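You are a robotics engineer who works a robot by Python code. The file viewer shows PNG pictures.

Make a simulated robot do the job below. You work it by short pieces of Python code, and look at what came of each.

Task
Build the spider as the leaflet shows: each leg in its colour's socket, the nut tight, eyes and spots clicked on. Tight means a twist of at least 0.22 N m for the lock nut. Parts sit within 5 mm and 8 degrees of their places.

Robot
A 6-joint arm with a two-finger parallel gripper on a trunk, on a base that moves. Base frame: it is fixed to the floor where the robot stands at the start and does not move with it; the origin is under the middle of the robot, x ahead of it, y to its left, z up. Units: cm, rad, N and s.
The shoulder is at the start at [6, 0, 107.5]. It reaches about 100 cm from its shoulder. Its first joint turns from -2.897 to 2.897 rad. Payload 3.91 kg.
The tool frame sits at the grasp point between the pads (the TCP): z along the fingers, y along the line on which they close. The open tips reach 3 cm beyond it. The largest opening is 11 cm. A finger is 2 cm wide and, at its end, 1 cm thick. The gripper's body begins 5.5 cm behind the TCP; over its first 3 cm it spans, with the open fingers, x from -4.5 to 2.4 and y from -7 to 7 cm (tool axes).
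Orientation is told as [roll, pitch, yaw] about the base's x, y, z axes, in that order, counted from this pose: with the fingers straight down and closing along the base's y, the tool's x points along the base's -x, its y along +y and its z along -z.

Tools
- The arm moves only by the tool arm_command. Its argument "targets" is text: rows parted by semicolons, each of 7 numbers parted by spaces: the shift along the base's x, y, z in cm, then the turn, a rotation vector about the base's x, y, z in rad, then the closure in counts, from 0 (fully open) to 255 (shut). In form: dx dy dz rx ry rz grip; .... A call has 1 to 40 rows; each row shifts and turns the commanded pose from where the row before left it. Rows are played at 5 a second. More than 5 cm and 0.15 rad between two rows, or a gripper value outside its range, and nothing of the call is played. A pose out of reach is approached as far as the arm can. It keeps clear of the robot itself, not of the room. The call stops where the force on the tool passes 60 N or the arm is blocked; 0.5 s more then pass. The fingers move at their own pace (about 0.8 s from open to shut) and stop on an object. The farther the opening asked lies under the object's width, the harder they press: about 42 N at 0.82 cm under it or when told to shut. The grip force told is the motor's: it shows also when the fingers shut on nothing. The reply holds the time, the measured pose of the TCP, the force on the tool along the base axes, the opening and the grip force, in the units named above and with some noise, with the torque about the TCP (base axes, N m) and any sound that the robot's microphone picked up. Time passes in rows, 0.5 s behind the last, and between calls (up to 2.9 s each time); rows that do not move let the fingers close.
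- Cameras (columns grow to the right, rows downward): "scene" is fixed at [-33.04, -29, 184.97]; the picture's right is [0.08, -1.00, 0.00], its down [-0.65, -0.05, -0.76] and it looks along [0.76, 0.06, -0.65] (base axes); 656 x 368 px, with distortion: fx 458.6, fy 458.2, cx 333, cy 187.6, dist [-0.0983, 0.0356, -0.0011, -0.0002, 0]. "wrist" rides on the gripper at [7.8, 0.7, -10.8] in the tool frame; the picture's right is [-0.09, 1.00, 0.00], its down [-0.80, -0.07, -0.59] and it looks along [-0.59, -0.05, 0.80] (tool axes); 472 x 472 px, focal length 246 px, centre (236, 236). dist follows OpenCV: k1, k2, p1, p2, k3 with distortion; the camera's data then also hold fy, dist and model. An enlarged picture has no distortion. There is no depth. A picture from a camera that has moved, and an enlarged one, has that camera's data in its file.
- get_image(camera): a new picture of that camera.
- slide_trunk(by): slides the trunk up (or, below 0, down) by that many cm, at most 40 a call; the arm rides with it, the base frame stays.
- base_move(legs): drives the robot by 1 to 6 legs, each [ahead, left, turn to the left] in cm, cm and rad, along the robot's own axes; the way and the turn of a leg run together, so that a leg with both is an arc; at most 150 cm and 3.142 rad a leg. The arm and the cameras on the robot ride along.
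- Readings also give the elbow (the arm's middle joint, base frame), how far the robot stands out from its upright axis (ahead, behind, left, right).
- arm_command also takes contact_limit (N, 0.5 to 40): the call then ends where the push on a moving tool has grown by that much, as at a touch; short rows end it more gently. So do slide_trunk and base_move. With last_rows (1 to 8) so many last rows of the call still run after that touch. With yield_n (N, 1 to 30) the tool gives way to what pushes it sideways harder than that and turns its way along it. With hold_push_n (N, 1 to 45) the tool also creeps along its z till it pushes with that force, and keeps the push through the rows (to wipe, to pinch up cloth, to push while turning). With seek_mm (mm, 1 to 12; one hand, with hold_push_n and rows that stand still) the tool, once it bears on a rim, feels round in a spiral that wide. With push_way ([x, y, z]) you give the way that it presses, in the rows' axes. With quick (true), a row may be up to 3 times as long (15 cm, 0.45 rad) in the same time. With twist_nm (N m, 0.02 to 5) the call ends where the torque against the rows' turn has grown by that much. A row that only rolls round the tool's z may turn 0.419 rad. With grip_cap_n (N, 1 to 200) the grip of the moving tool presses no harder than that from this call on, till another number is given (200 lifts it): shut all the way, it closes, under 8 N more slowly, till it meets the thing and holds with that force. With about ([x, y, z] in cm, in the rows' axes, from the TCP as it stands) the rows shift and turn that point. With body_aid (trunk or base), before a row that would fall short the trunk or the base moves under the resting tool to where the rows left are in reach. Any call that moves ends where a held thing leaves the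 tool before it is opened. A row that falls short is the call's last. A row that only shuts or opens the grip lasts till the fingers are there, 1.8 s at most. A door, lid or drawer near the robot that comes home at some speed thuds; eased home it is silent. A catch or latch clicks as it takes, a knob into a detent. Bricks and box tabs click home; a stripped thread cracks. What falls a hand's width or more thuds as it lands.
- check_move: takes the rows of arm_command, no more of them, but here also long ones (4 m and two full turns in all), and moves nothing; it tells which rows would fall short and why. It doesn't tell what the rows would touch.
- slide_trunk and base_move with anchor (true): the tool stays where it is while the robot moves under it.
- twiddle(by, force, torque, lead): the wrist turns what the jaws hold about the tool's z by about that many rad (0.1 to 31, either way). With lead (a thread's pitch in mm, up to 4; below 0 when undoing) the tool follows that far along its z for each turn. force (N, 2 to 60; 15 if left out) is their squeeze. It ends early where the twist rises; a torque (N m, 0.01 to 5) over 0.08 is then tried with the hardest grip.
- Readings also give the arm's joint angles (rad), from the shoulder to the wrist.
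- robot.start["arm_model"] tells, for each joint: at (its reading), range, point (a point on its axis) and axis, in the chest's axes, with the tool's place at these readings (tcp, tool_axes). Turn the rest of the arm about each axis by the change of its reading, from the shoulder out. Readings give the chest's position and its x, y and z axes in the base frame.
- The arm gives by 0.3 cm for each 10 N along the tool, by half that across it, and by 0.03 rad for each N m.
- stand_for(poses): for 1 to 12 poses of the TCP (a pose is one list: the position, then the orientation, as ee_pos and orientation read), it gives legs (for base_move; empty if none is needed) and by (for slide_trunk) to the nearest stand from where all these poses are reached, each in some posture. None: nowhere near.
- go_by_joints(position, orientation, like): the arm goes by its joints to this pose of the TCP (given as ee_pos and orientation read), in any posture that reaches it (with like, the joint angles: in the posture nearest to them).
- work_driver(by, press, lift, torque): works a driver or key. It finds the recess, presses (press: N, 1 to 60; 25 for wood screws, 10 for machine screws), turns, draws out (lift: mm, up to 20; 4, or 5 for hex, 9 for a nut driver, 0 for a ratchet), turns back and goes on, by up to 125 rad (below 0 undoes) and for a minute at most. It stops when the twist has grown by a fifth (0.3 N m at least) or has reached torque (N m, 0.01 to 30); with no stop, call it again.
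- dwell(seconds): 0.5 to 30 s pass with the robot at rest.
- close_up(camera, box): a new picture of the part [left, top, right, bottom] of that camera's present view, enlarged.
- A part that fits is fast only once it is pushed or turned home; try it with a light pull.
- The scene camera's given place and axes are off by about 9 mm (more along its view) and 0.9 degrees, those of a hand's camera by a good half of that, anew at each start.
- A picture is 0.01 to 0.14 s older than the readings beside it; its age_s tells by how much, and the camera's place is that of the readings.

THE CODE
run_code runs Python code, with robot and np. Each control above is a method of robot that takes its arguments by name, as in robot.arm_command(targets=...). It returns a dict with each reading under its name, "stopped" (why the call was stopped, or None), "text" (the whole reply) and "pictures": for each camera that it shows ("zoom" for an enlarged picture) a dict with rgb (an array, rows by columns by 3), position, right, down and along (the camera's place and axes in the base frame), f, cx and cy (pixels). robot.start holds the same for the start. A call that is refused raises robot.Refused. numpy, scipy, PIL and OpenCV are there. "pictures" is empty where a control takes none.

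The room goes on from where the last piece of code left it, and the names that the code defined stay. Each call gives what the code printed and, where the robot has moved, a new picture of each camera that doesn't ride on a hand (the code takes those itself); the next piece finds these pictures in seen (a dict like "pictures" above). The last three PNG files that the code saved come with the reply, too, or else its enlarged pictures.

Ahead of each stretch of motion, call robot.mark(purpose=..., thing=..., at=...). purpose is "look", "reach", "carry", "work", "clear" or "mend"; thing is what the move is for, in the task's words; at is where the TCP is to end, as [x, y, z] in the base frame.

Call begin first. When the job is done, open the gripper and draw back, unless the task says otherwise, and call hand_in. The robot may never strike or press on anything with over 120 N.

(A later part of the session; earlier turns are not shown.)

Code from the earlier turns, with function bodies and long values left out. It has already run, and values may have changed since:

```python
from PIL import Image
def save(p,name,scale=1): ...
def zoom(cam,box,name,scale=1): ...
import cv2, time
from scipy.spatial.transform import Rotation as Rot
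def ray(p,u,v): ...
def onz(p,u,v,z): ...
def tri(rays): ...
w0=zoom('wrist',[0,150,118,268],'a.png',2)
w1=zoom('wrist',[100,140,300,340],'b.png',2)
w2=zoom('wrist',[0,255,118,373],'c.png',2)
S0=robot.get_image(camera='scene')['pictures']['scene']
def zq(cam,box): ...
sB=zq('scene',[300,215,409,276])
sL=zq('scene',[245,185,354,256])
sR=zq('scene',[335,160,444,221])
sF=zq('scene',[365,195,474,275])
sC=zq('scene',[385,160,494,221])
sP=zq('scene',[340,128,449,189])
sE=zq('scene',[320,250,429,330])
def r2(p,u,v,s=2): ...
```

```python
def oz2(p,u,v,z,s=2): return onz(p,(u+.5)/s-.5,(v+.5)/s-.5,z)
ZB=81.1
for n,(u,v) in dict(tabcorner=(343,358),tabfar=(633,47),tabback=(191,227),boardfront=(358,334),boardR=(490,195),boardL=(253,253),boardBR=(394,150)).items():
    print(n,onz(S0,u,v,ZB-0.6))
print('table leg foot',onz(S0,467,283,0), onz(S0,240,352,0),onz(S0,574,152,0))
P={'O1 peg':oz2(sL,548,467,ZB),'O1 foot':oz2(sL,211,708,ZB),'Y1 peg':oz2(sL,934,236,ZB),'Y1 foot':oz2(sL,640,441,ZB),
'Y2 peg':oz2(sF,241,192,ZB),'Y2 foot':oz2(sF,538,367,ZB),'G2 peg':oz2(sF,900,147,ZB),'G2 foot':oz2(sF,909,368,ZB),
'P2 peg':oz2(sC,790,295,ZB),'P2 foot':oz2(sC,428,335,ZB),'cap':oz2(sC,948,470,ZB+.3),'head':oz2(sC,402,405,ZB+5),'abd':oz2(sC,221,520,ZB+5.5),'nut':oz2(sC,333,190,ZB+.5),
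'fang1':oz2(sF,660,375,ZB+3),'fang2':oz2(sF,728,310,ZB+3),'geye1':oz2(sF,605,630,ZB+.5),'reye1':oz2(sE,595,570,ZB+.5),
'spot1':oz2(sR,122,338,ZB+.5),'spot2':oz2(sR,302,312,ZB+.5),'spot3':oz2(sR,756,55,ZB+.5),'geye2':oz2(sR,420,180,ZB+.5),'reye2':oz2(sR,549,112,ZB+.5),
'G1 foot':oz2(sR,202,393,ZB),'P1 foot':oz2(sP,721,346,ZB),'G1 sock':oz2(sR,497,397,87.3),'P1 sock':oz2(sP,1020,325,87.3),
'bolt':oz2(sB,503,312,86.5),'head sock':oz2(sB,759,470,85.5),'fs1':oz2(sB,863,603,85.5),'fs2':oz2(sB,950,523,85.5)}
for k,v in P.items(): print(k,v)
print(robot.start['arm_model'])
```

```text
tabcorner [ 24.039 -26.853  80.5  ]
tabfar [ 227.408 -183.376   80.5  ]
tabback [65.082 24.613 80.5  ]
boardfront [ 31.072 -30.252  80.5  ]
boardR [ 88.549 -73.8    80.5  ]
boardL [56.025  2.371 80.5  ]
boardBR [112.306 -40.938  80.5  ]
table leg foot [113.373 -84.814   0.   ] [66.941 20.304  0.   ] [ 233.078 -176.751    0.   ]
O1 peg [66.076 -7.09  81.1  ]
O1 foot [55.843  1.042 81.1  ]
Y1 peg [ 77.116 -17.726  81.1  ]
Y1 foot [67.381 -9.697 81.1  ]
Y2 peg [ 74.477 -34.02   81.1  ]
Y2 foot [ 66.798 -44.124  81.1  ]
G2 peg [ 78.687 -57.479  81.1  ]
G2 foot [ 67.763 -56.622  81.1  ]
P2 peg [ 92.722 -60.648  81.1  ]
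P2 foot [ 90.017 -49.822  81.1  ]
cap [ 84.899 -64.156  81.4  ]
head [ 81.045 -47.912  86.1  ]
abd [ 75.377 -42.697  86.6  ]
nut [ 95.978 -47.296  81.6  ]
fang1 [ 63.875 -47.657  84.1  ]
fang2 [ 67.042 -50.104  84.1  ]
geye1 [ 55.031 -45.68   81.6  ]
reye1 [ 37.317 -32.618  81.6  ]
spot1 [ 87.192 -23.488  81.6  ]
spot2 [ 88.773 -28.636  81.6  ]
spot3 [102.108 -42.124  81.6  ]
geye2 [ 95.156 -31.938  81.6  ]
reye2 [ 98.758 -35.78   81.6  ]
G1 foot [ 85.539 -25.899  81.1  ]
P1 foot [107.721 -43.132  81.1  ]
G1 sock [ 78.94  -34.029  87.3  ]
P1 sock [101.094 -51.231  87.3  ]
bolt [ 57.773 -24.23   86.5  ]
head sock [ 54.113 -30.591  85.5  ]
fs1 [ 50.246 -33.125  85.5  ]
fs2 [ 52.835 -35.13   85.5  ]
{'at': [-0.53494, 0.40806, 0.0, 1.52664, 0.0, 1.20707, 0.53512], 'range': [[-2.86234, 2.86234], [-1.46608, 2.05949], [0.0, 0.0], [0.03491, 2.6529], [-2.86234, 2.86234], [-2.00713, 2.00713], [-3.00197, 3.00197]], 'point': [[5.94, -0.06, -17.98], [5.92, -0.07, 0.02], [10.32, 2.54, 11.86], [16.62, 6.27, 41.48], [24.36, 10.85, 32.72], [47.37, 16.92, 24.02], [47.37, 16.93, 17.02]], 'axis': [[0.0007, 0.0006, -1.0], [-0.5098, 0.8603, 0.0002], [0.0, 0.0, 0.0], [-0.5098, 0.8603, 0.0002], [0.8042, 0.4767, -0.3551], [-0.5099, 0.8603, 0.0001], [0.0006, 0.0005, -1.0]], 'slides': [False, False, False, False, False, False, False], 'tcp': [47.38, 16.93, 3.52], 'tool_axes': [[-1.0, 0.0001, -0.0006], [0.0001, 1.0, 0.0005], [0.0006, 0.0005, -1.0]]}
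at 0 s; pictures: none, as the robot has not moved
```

```python
O=np.array([31.07,-30.25]); th=np.arctan2(-73.8+30.25,88.549-31.07); U=np.array([np.cos(th),np.sin(th)]); V=np.array([-U[1],U[0]]); print(np.degrees(th))
def uv(p): d=np.array(p[:2])-O; return np.array([d@U,d@V])
def xy(u,v): return O+u*U+v*V
for k,v in P.items(): print(k,uv(v))
poses=[[62,-4,88,0,0,0.9],[102,-42,84.5,0,0,0.9],[103,-49,93,0,0,0.9],[85,-64,86,0,0,0.9],[37.3,-32.6,84.5,0,0,0.9],[58,-24,95,0,0,0.9]]
print(robot.stand_for(poses=poses))
print(uv([24.04,-26.85]),uv([227.4,-183.4]),uv([0,0]),xy(31,-34.5))
```

```text
-37.150045120387624
O1 peg [13.915 39.6  ]
O1 foot [ 0.848 39.902]
Y1 peg [29.138 37.79 ]
Y1 foot [16.53 38.31]
Y2 peg [36.875 23.209]
Y2 foot [36.855 10.518]
G2 peg [54.398  7.053]
G2 foot [45.173  1.139]
P2 peg [67.498 13.003]
P2 foot [58.804 19.999]
cap [63.381  5.483]
head [50.5   16.102]
abd [42.832 16.837]
nut [62.029 25.612]
fang1 [36.66   5.937]
fang2 [40.662  5.899]
geye1 [28.416  2.171]
reye1 [6.41  1.885]
spot1 [40.649 39.282]
spot2 [45.018 36.134]
spot3 [63.792 33.435]
geye2 [52.099 37.357]
reye2 [57.291 36.469]
G1 foot [40.787 36.362]
P1 foot [68.875 36.023]
G1 sock [40.437 25.897]
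P1 sock [68.484 25.565]
bolt [17.648 20.925]
head sock [18.573 13.644]
fs1 [17.021  9.289]
fs2 [20.294  9.254]
{'stopped': None, 'text': 'legs: [[45.0, -60.0, 0.0]]\nby: -20.0', 'legs': [[45.0, -60.0, 0.0]], 'by': -20.0, 'pictures': {}}
[-7.657 -1.535] [248.974  -3.505] [-43.033   5.348] [ 34.944 -76.469]
at 0 s; pictures: scene
```

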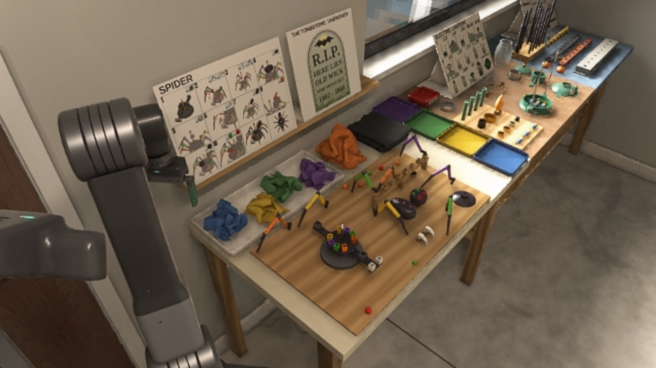

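```python
def twist(d,t):
    Vm=np.array([[np.sin(t),-(1-np.cos(t))],[1-np.cos(t),np.sin(t)]])/t
    return np.linalg.solve(Vm,d)
H=th+np.pi/2
w=twist(xy(-23,-38),H)
legs=[[float(w[0]),float(w[1]),float(H)],[3.5,-54.0,0.0]]
print(legs)
b=xy(31,-34.5); tcp=b+np.array([[np.cos(H),-np.sin(H)],[np.sin(H),np.cos(H)]])@np.array([47.5,17.1])
robot.mark(purpose='reach',thing='orange leg',at=[float(tcp[0]),float(tcp[1]),110.8])
r=robot.base_move(legs=legs); print(r['text']); last=r
z=robot.get_image(camera='wrist')['pictures']['wrist']; save(z,'a.png',2)
```

```text
[[-30.99058478329046, -38.58379678421399, 0.9224057221796793], [3.5, -54.0, 0.0]]
clock: 5.8
ee_pos: [49.45, -28.13, 110.94]
orientation: [-0.003, 0.003, 0.937]
wrist_force: [-0.3, -0.7, 0.0]
wrist_torque: [0.04, -0.02, 0.0]
finger_gap: 11.0
grasp_force: 0.0
joint angles: [-0.536, 0.408, 0.0, 1.525, 0.0, 1.208, 0.536]
elbow: [39.57, -59.31, 148.92]
trunk travel left (down, up): [-49.0, 5.0]
robot x, y, heading: [34.86, -76.36, 0.939]
stands out: [52.5, 28.0, 28.0, 28.0]
chest position: [35.03, -76.5, 107.35]
chest axes: [[0.5922, 0.8058, -0.0006], [-0.8058, 0.5922, -0.001], [-0.0004, 0.0011, 1.0]]
at 6 s; pictures: scene, a.png
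```

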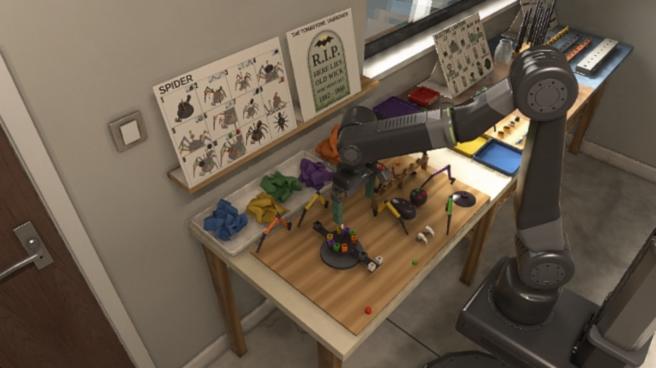

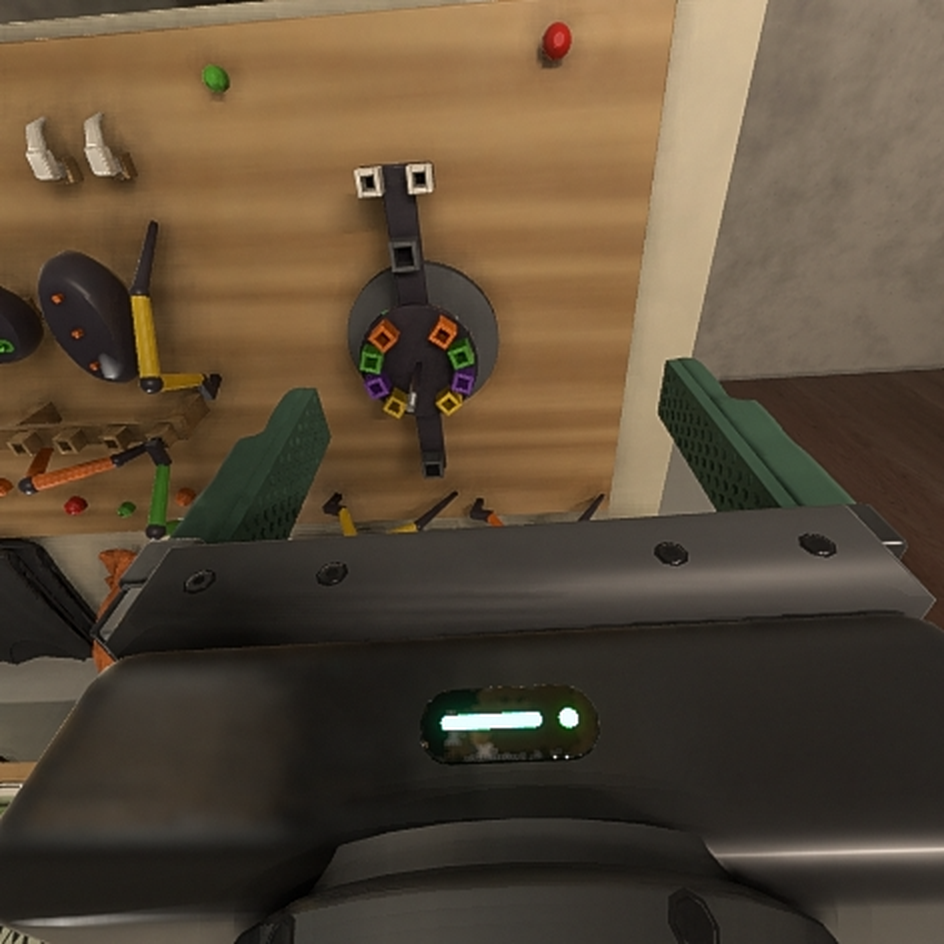

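```python
VIEWS={}
def mosaic(cam,box,tile=None):
    # sharp pinhole mosaic of a part of a camera's view
    tw,thh=((79,79) if cam=='wrist' else (109,61)) if tile is None else tile
    W,Hh=(472,472) if cam=='wrist' else (656,368)
    ov=3 if cam=='wrist' else 8
    nx=max(1,int(np.ceil((box[2]-box[0]-ov)/(tw-ov)))); ny=max(1,int(np.ceil((box[3]-box[1]-ov)/(thh-ov))))
    xs=np.linspace(box[0],max(box[0],box[2]-tw),nx); ys=np.linspace(box[1],max(box[1],box[3]-thh),ny)
    ts=[zq(cam,[int(round(x)),int(round(y)),int(round(x))+tw,int(round(y))+thh]) for y in ys for x in xs]
    f=float(np.median([t['f'] for t in ts]))
    x0=min((-t['cx'])/t['f']*f for t in ts); x1=max((t['rgb'].shape[1]-t['cx'])/t['f']*f for t in ts)
    y0=min((-t['cy'])/t['f']*f for t in ts); y1=max((t['rgb'].shape[0]-t['cy'])/t['f']*f for t in ts)
    Wd,Hd=int(x1-x0),int(y1-y0); cx,cy=-x0,-y0
    acc=np.zeros((Hd,Wd,3),np.float32); wt=np.zeros((Hd,Wd),np.float32)
    for t in ts:
        s=f/t['f']
        # principal point in continuous coordinates (pixel centre at +0.5)
        M=np.array([[s,0,cx-s*t['cx']+0.5*s-0.5],[0,s,cy-s*t['cy']+0.5*s-0.5]])
        h,w=t['rgb'].shape[:2]
        wy=np.minimum(np.arange(h)+.5,h-.5-np.arange(h)); wx=np.minimum(np.arange(w)+.5,w-.5-np.arange(w))
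        ww=np.clip(np.minimum(wy[:,None],wx[None,:])-1,0.001,12).astype(np.float32)
        a=cv2.warpAffine(t['rgb'].astype(np.float32),M,(Wd,Hd),flags=cv2.INTER_CUBIC,borderMode=cv2.BORDER_REPLICATE); b=cv2.warpAffine(ww,M,(Wd,Hd),flags=cv2.INTER_NEAREST)
        acc+=a*b[...,None]; wt+=b
    out={k:ts[0][k] for k in ('position','right','down','along')}
    out.update(rgb=np.clip(acc/np.maximum(wt,1e-6)[...,None],0,255).astype(np.uint8),f=f,cx=cx,cy=cy,cam=cam,
               read={k:v for k,v in last.items() if k not in('pictures','text')})
    return out
t0=time.time()
VIEWS['w1']=mosaic('wrist',[0,0,340,280]); print(time.time()-t0,VIEWS['w1']['rgb'].shape,{k:v for k,v in VIEWS['w1'].items() if k!='rgb'})
VIEWS['s1']=mosaic('scene',[240,125,500,335]); print(time.time()-t0,VIEWS['s1']['rgb'].shape,{k:v for k,v in VIEWS['s1'].items() if k not in('rgb','read')})
save(VIEWS['w1'],'a.png',0.75); save(VIEWS['s1'],'b.png',1)
```

```text
13.275357246398926 (1672, 2031, 3) {'position': array([ 44.16, -34.07, 121.82]), 'right': array([-0.749,  0.662, -0.001]), 'down': array([0.533, 0.604, 0.593]), 'along': array([ 0.394,  0.444, -0.805]), 'f': 1472.0, 'cx': 1410.0, 'cy': 1410.0, 'cam': 'wrist', 'read': {'stopped': None, 'clock': 5.8, 'ee_pos': [49.45, -28.13, 110.94], 'orientation': [-0.003, 0.003, 0.937], 'wrist_force': [-0.3, -0.7, 0.0], 'wrist_torque': [0.04, -0.02, 0.0], 'finger_gap': 11.0, 'grasp_force': 0.0, 'joint angles': [-0.536, 0.408, 0.0, 1.525, 0.0, 1.208, 0.536], 'elbow': [39.57, -59.31, 148.92], 'trunk travel left (down, up)': [-49.0, 5.0], 'robot x, y, heading': [34.86, -76.36, 0.939], 'stands out': [52.5, 28.0, 28.0, 28.0], 'chest position': [35.03, -76.5, 107.35], 'chest axes': [[0.5922, 0.8058, -0.0006], [-0.8058, 0.5922, -0.001], [-0.0004, 0.0011, 1.0]]}}
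21.41431164741516 (1280, 1579, 3) {'position': array([-33.04, -29.  , 184.97]), 'right': array([ 0.081, -0.997,  0.   ]), 'down': array([-0.65 , -0.053, -0.758]), 'along': array([ 0.756,  0.061, -0.652]), 'f': 2727.65, 'cx': 561.6871615158205, 'cy': 381.600375758922, 'cam': 'scene'}
at 6 s; pictures: a.png, b.png
```

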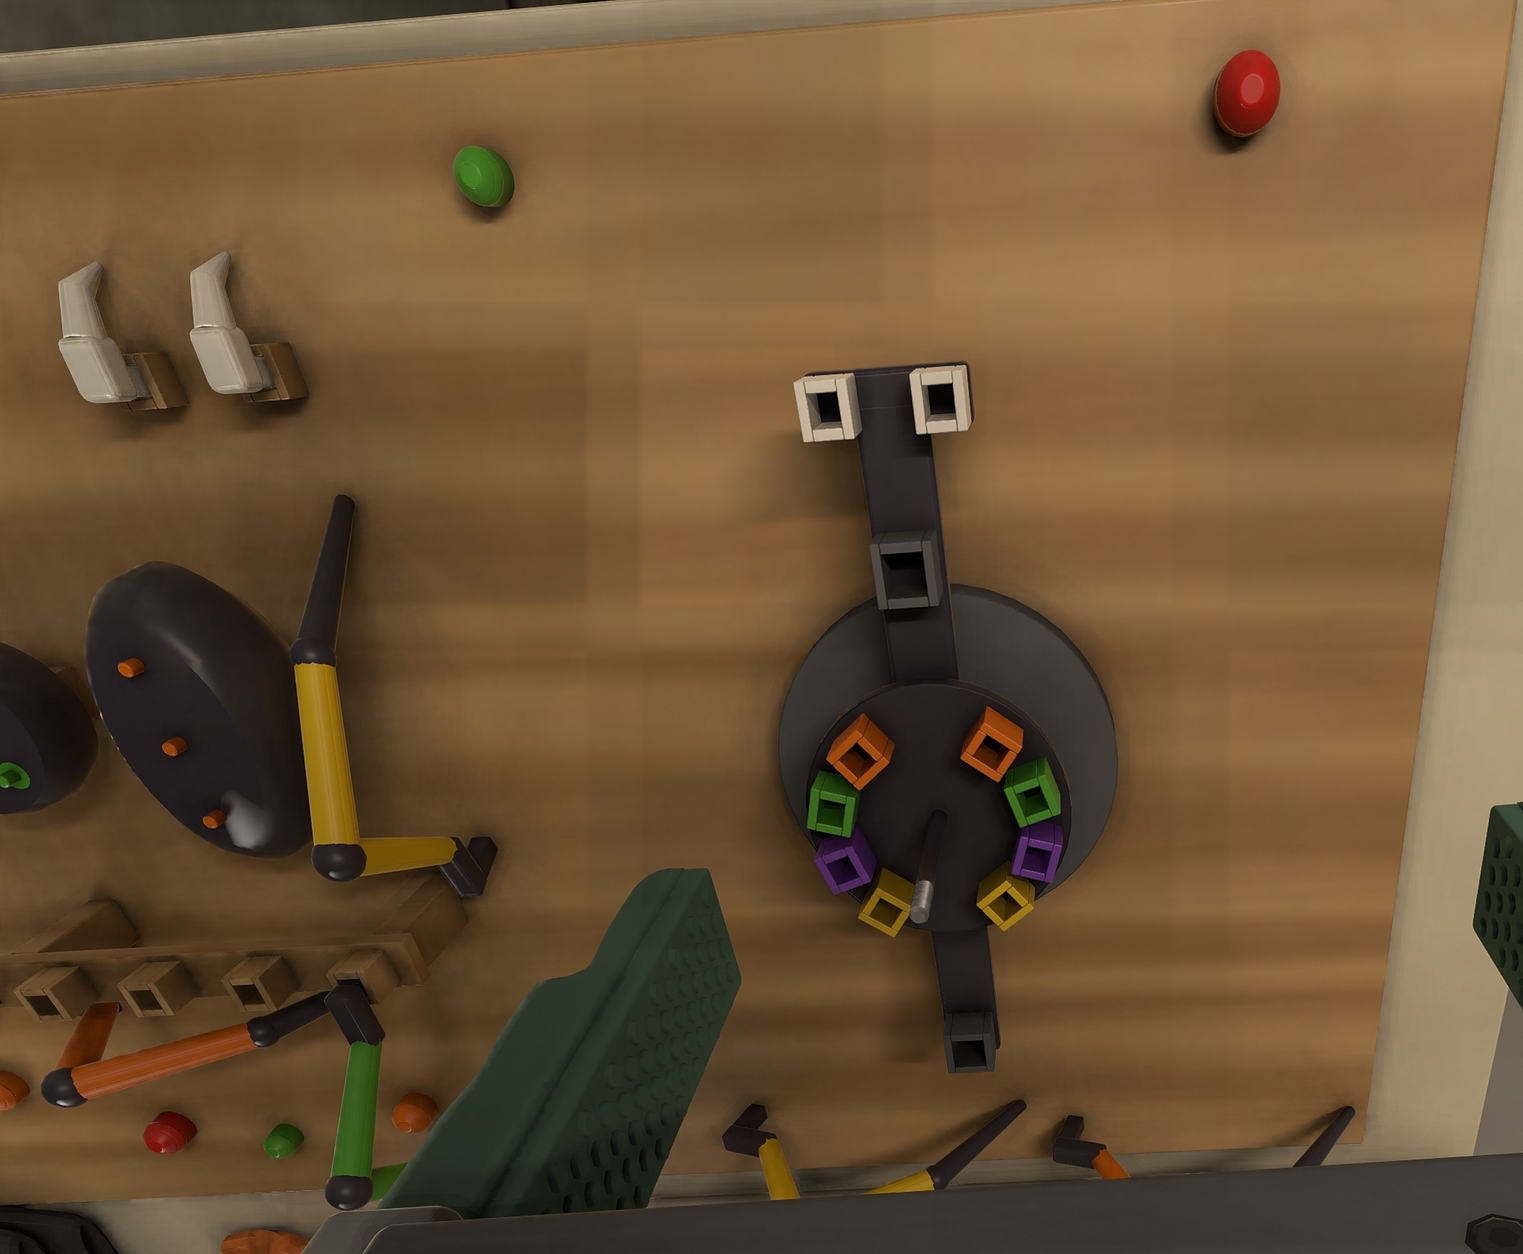

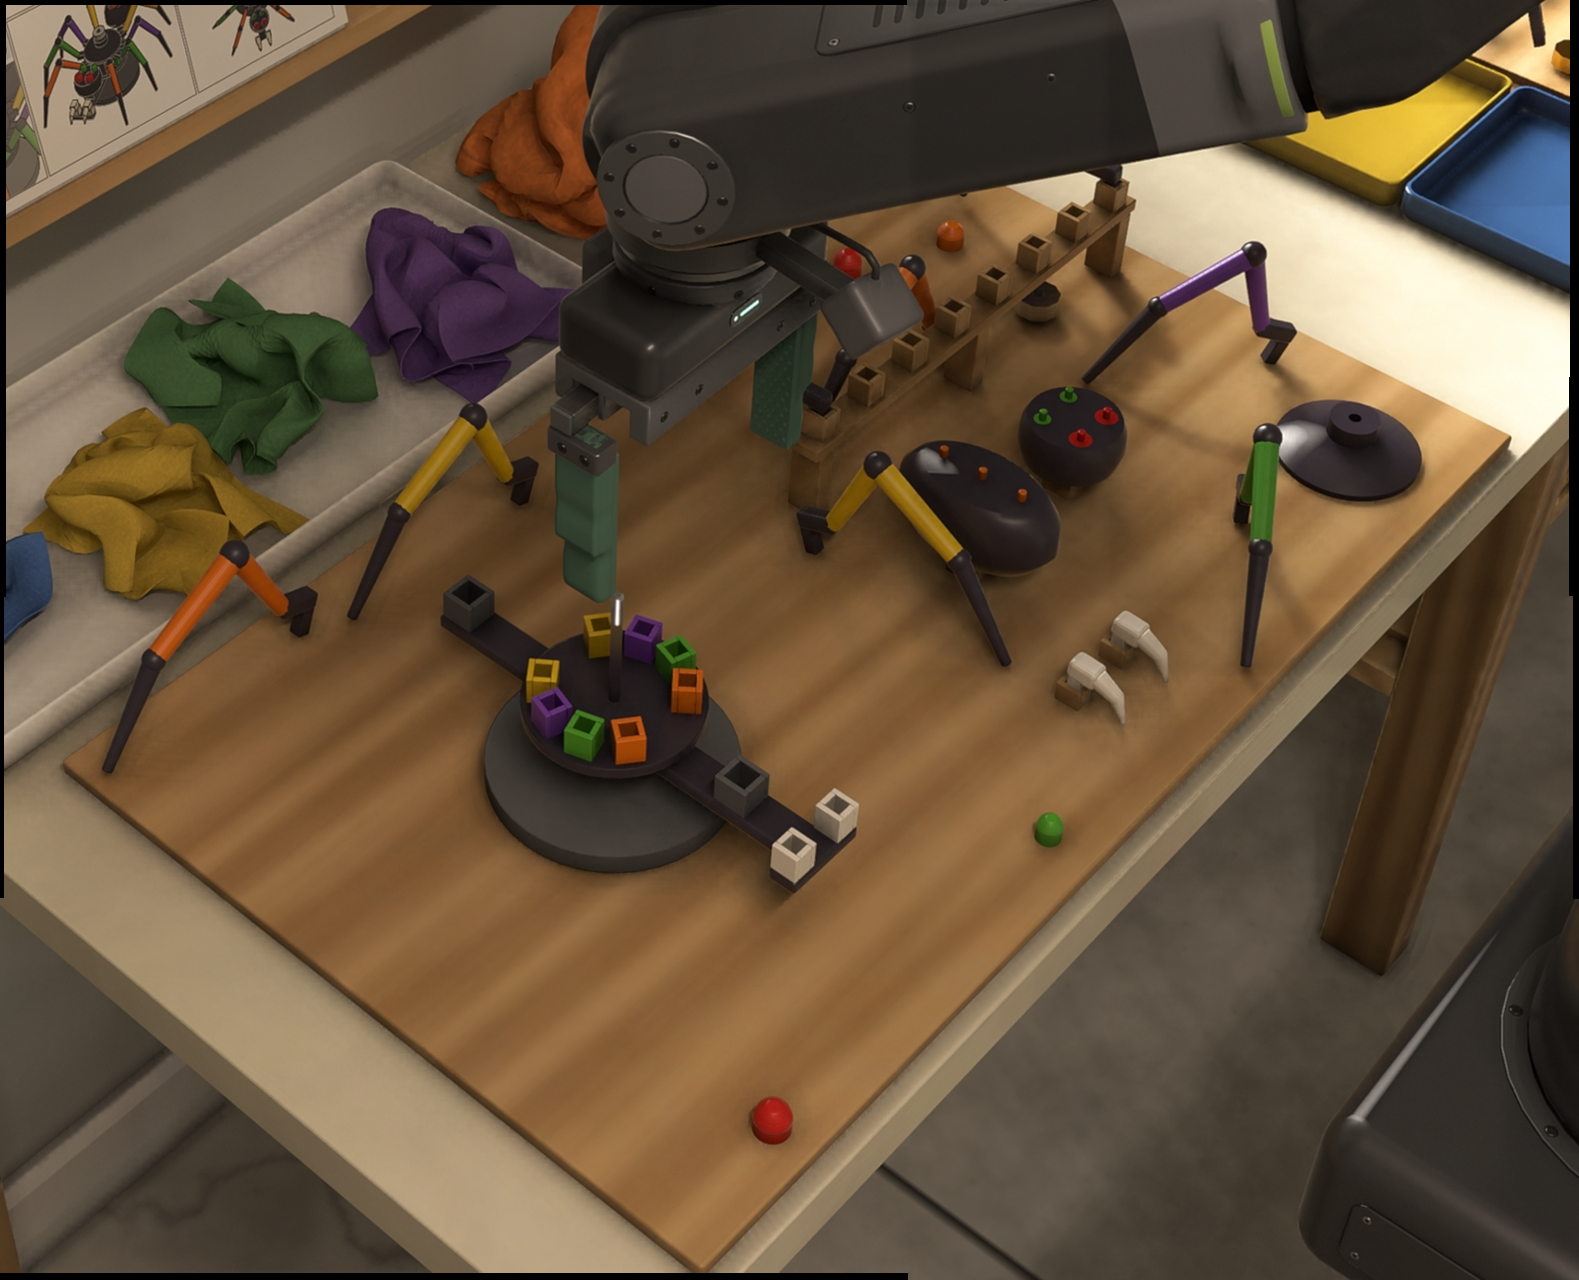

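```python
from PIL import ImageDraw
def crop(view,box,s,name=None,gamma=1.0,pts=None,lines=None,tick=None):
    if isinstance(view,str): view=VIEWS[view]
    x0,y0,x1,y1=[int(round(b)) for b in box]
    M=np.array([[s,0,-x0*s+0.5*s-0.5],[0,s,-y0*s+0.5*s-0.5]],float)
    a=cv2.warpAffine(view['rgb'],M,(int((x1-x0)*s),int((y1-y0)*s)),flags=cv2.INTER_CUBIC)
    if gamma!=1: a=(255*(a/255.)**gamma).astype(np.uint8)
    a=np.ascontiguousarray(a)
    T=lambda p:((p[0]-x0)*s-0.5,(p[1]-y0)*s-0.5)
    if lines is not None:
        for L in lines:
            q=np.array([T(p) for p in L]); 
            if np.all(np.abs(q)<1e5): cv2.polylines(a,[np.round(q*16).astype(np.int32)],False,(0,255,255),1,cv2.LINE_AA,4)
    if pts is not None:
        for p in pts:
            q=T(p)
            if abs(q[0])<1e5 and abs(q[1])<1e5: cv2.drawMarker(a,(int(round(q[0])),int(round(q[1]))),(0,255,255),cv2.MARKER_CROSS,9,1)
    im=Image.fromarray(a)
    if name: im.save(name)
    return im
# continuous pixel coordinates: pixel i covers [i,i+1]; display (X,Y) -> (x0+X/s, y0+Y/s)
crop('w1',[1030,880,1480,1280],3,'a.png',0.7)
crop('s1',[500,580,730,780],6,'b.png',0.7)
crop('w1',[1030,460,1330,840],3,'c.png',0.7)
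```

```text
at 6 s; pictures: a.png, b.png, c.png
```

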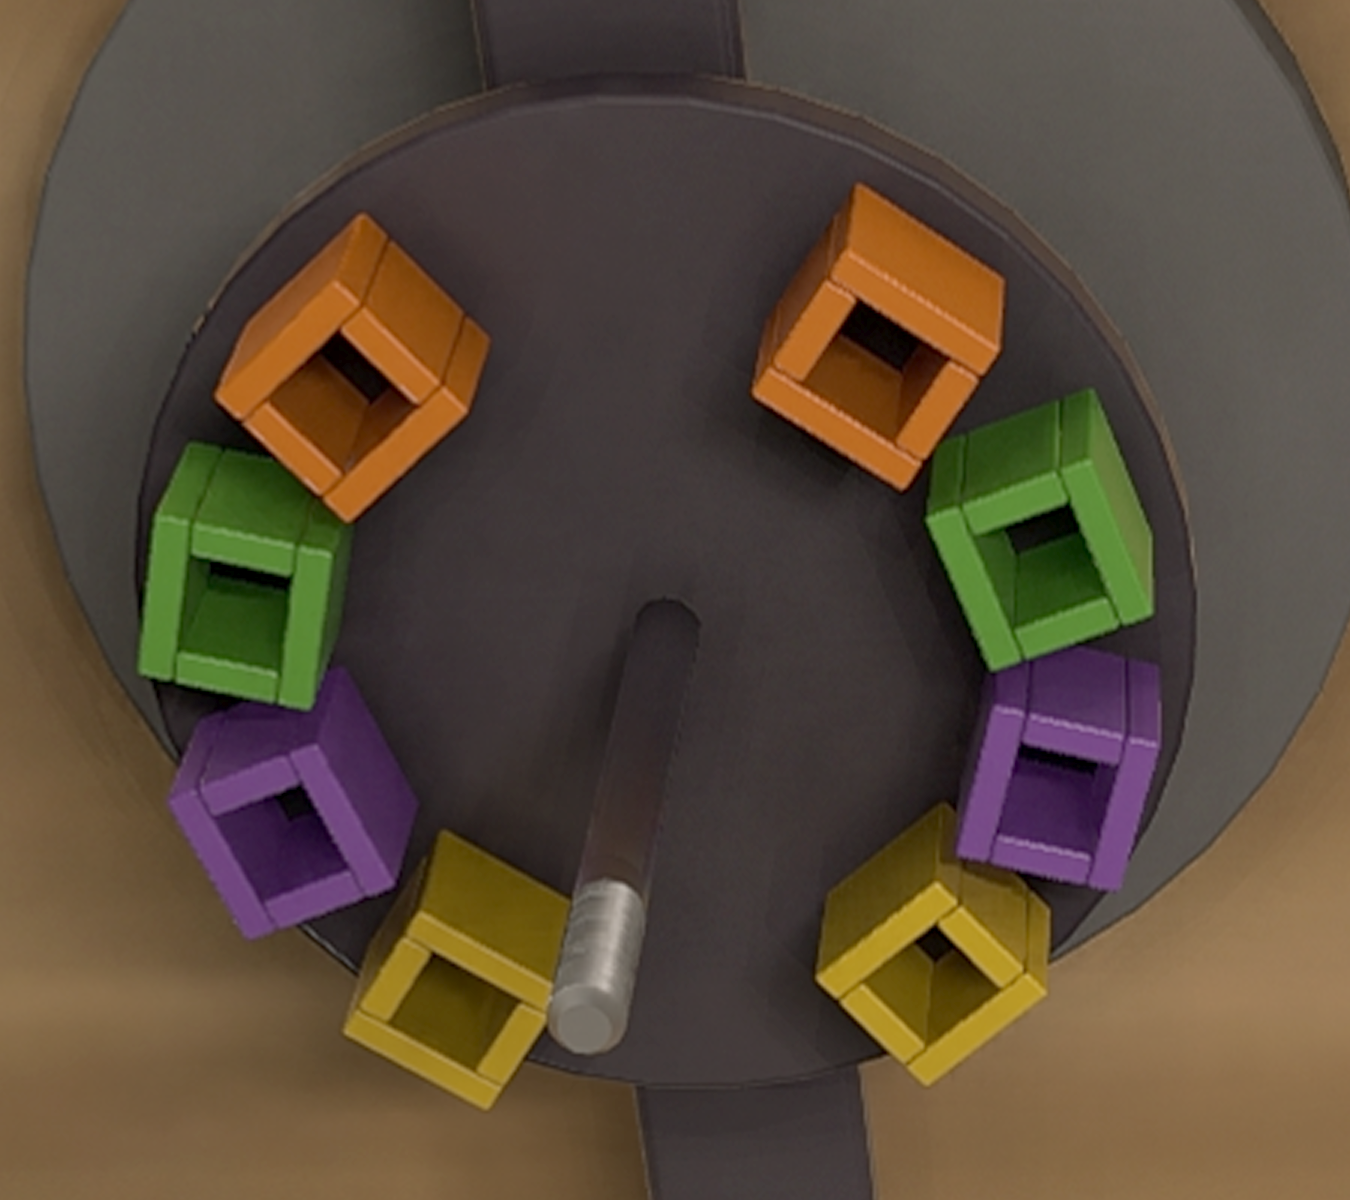

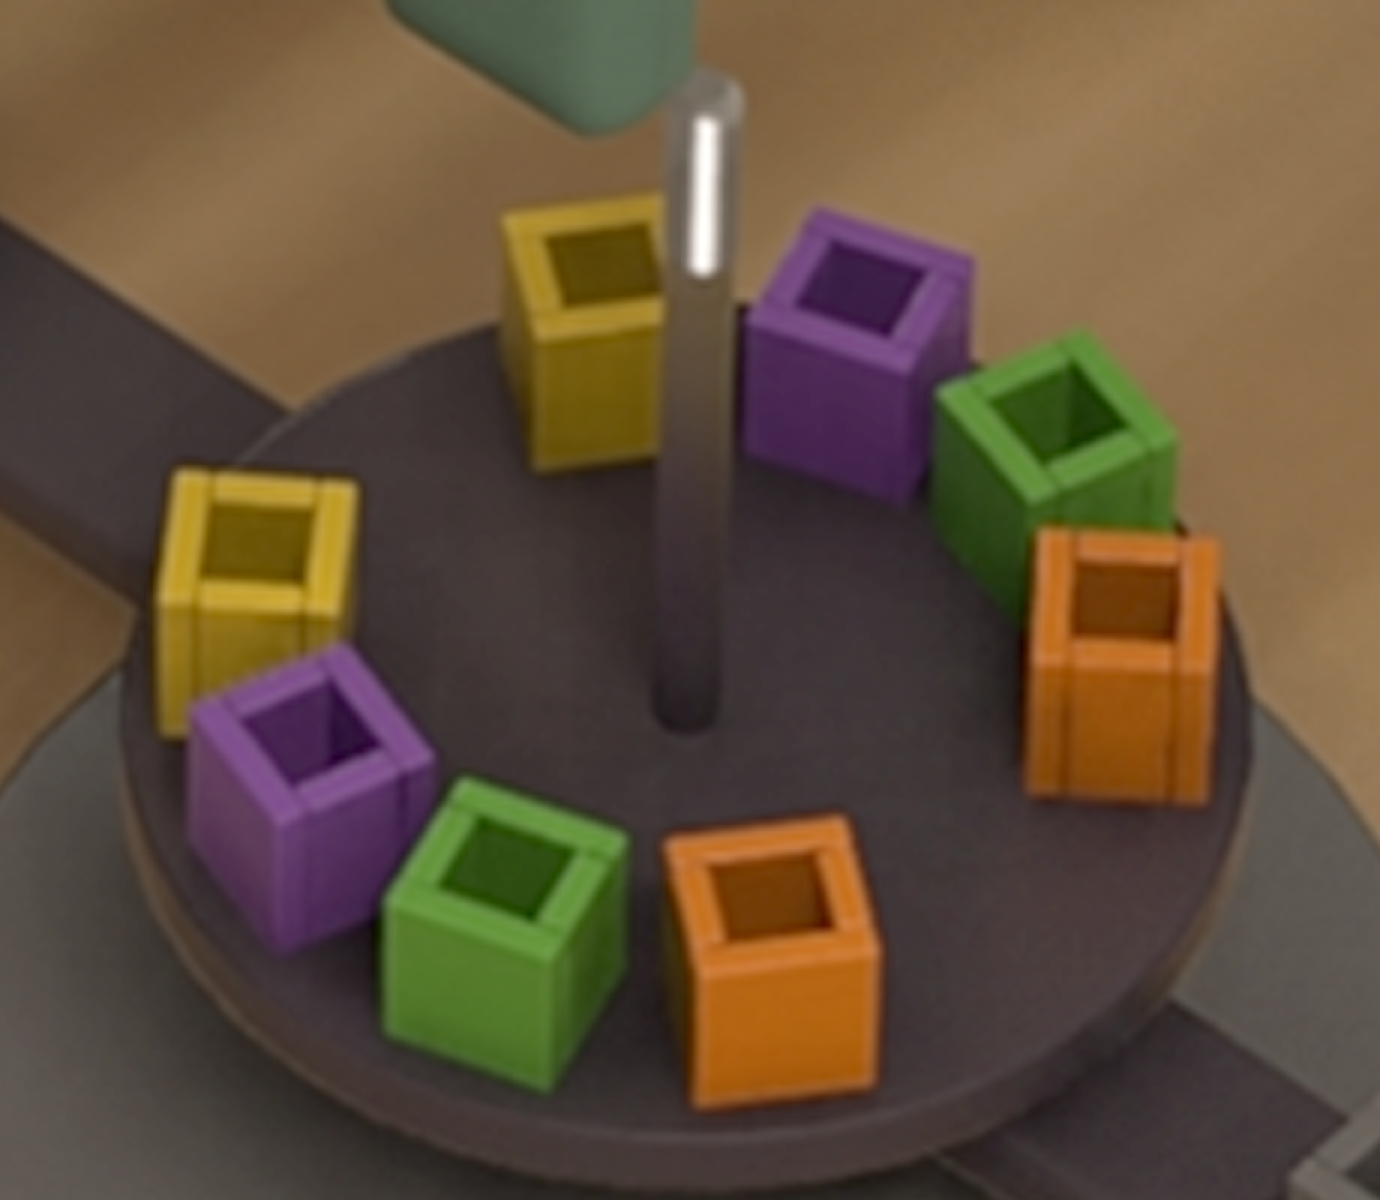

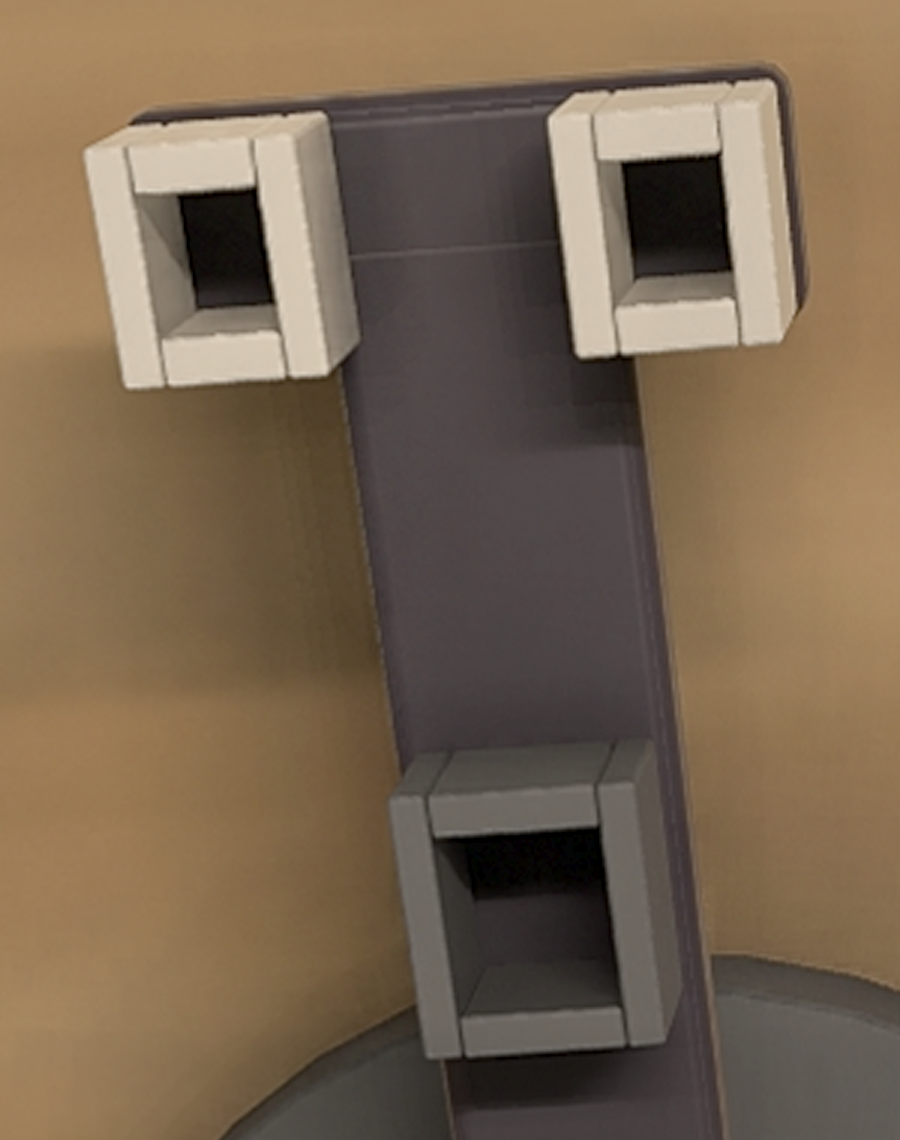

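```python
VIEWS['w1f']=mosaic('wrist',[90,170,440,290])
print(VIEWS['w1f']['cx'],VIEWS['w1f']['cy'],VIEWS['w1f']['rgb'].shape)
crop('w1f',[200,60,520,380],3,'a.png',0.6)
crop('w1f',[1380,0,1700,320],3,'b.png',0.6)
crop('s1',[530,280,850,620],3.5,'c.png',0.6)
```

```text
872.3 394.29999999999995 (716, 2091, 3)
at 6 s; pictures: a.png, b.png, c.png
```

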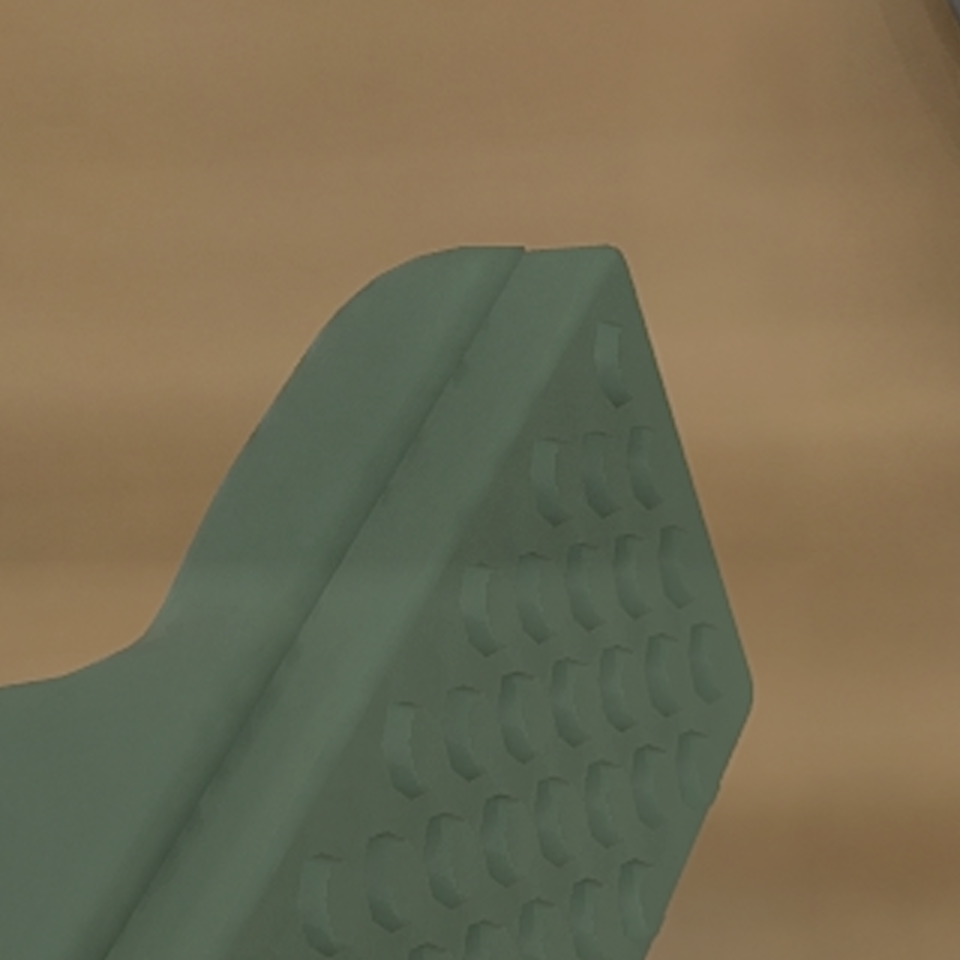

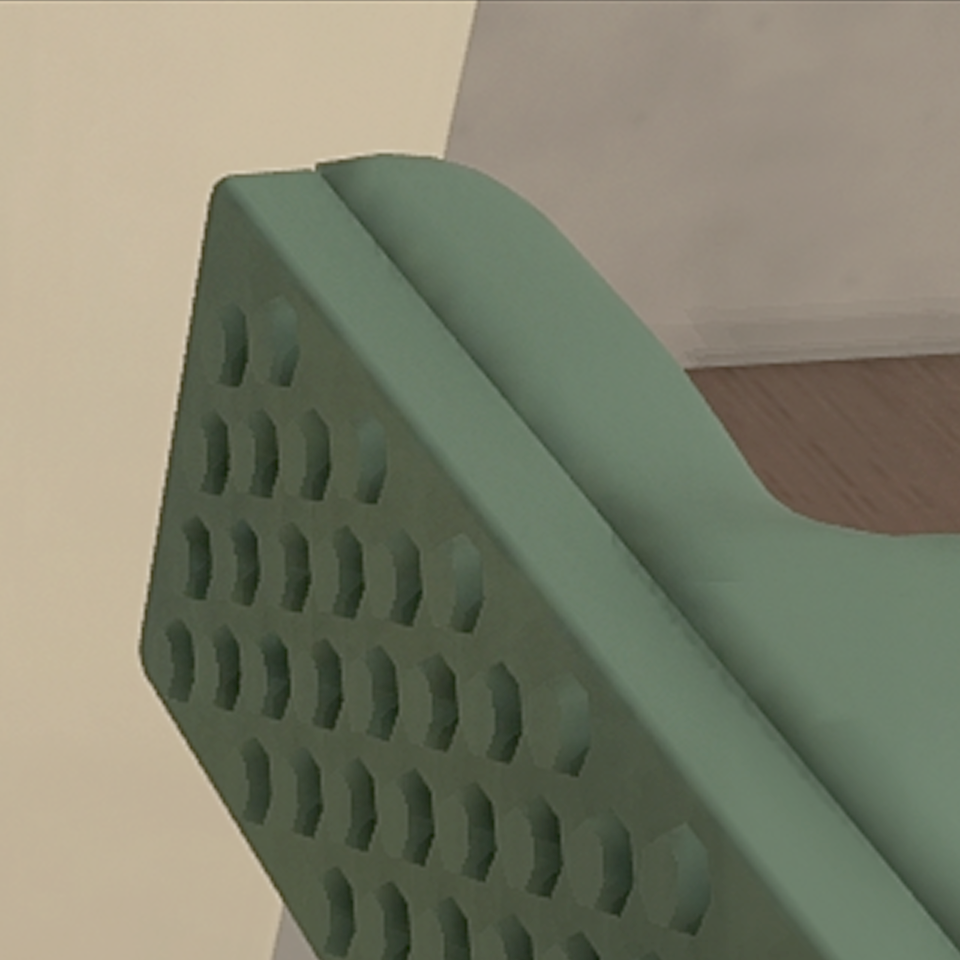

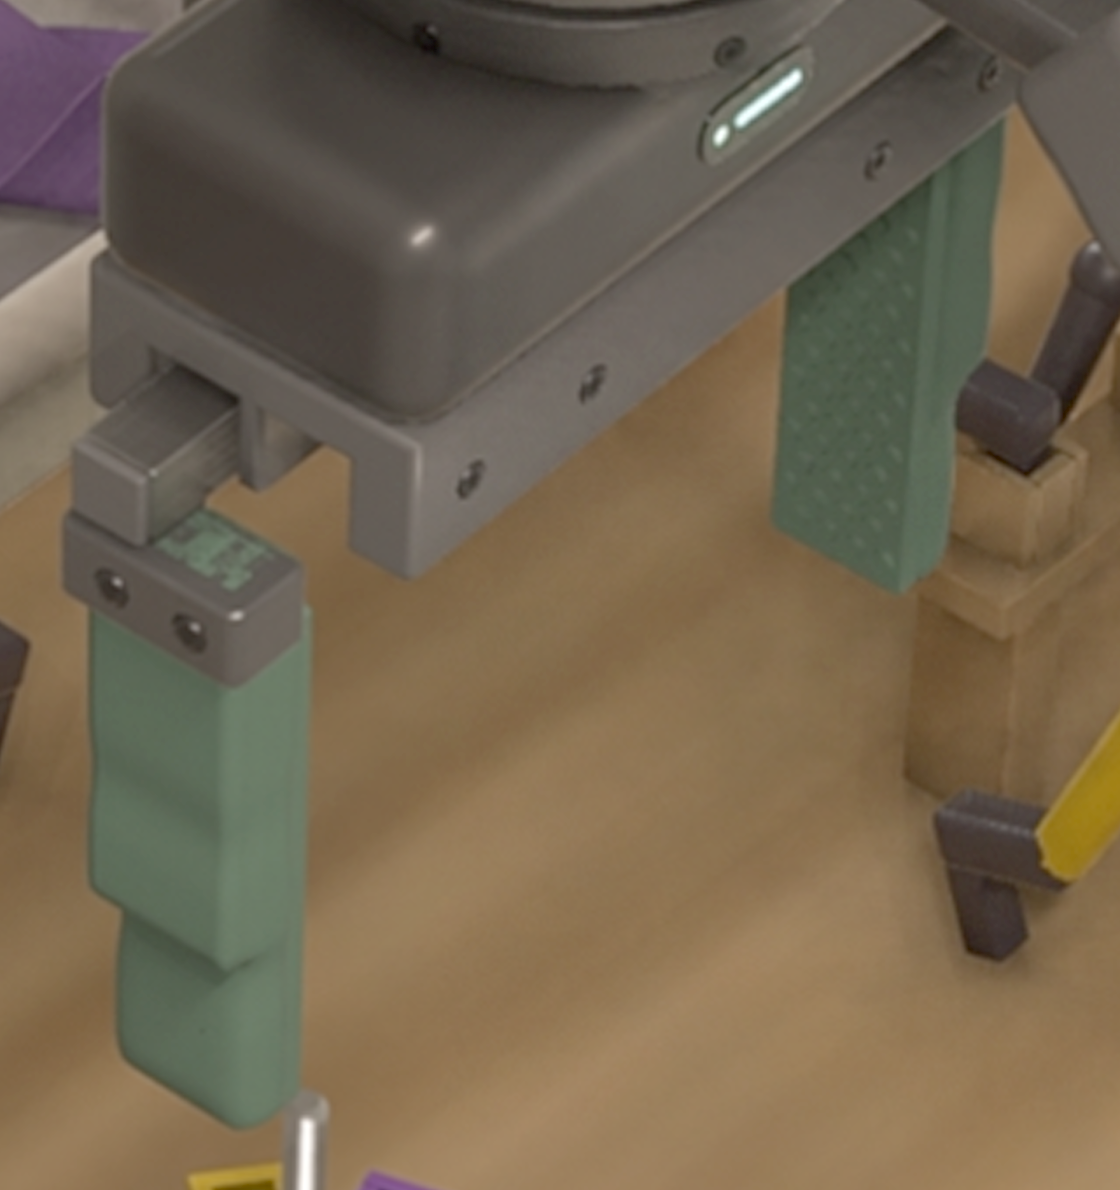

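```python
from scipy.optimize import least_squares
np.set_printoptions(precision=3,suppress=True,linewidth=170)
for k,w in (('w0a',w0),('w0b',w1),('w0c',w2)):
    w['cam']='wrist'; VIEWS[k]=w
for k,w in dict(sB=sB,sL=sL,sR=sR,sF=sF,sC=sC,sP=sP,sE=sE).items():
    w['cam']='scene'; VIEWS[k]=w
def Rc(v): 
    M=np.array([v['right'],v['down'],v['along']],float).T
    u,_,vt=np.linalg.svd(M); return u@vt
R0=np.diag([-1.,1,-1])
def Rtool(o): return Rot.from_euler('xyz',o).as_matrix()@R0
print(np.round(Rc(w0),4)); print(np.round(Rc(VIEWS['w1']),4))
for v,rd in ((w0,robot.start),(VIEWS['w1'],last)):
    Rt=Rtool(rd['orientation']); print(np.round(Rt.T@Rc(v),4), Rt.T@(v['position']-np.array(rd['ee_pos'])))
Ra=np.array(robot.start['arm_model']['tool_axes']).T
print(np.round(Ra.T@Rc(w0),4))
```

```text
[[ 0.089  0.802  0.591]
 [ 0.996 -0.071 -0.054]
 [-0.002  0.594 -0.805]]
[[-0.749  0.532  0.394]
 [ 0.662  0.604  0.444]
 [-0.001  0.593 -0.805]]
[[-0.089 -0.801 -0.592]
 [ 0.996 -0.07  -0.055]
 [ 0.002 -0.595  0.804]] [  7.811   0.571 -11.042]
[[-0.09  -0.8   -0.593]
 [ 0.996 -0.073 -0.052]
 [-0.002 -0.596  0.803]] [  7.952   0.712 -10.858]
[[-0.089 -0.802 -0.591]
 [ 0.996 -0.07  -0.054]
 [ 0.002 -0.593  0.805]]
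at 6 s; pictures: none, as the robot has not moved
```

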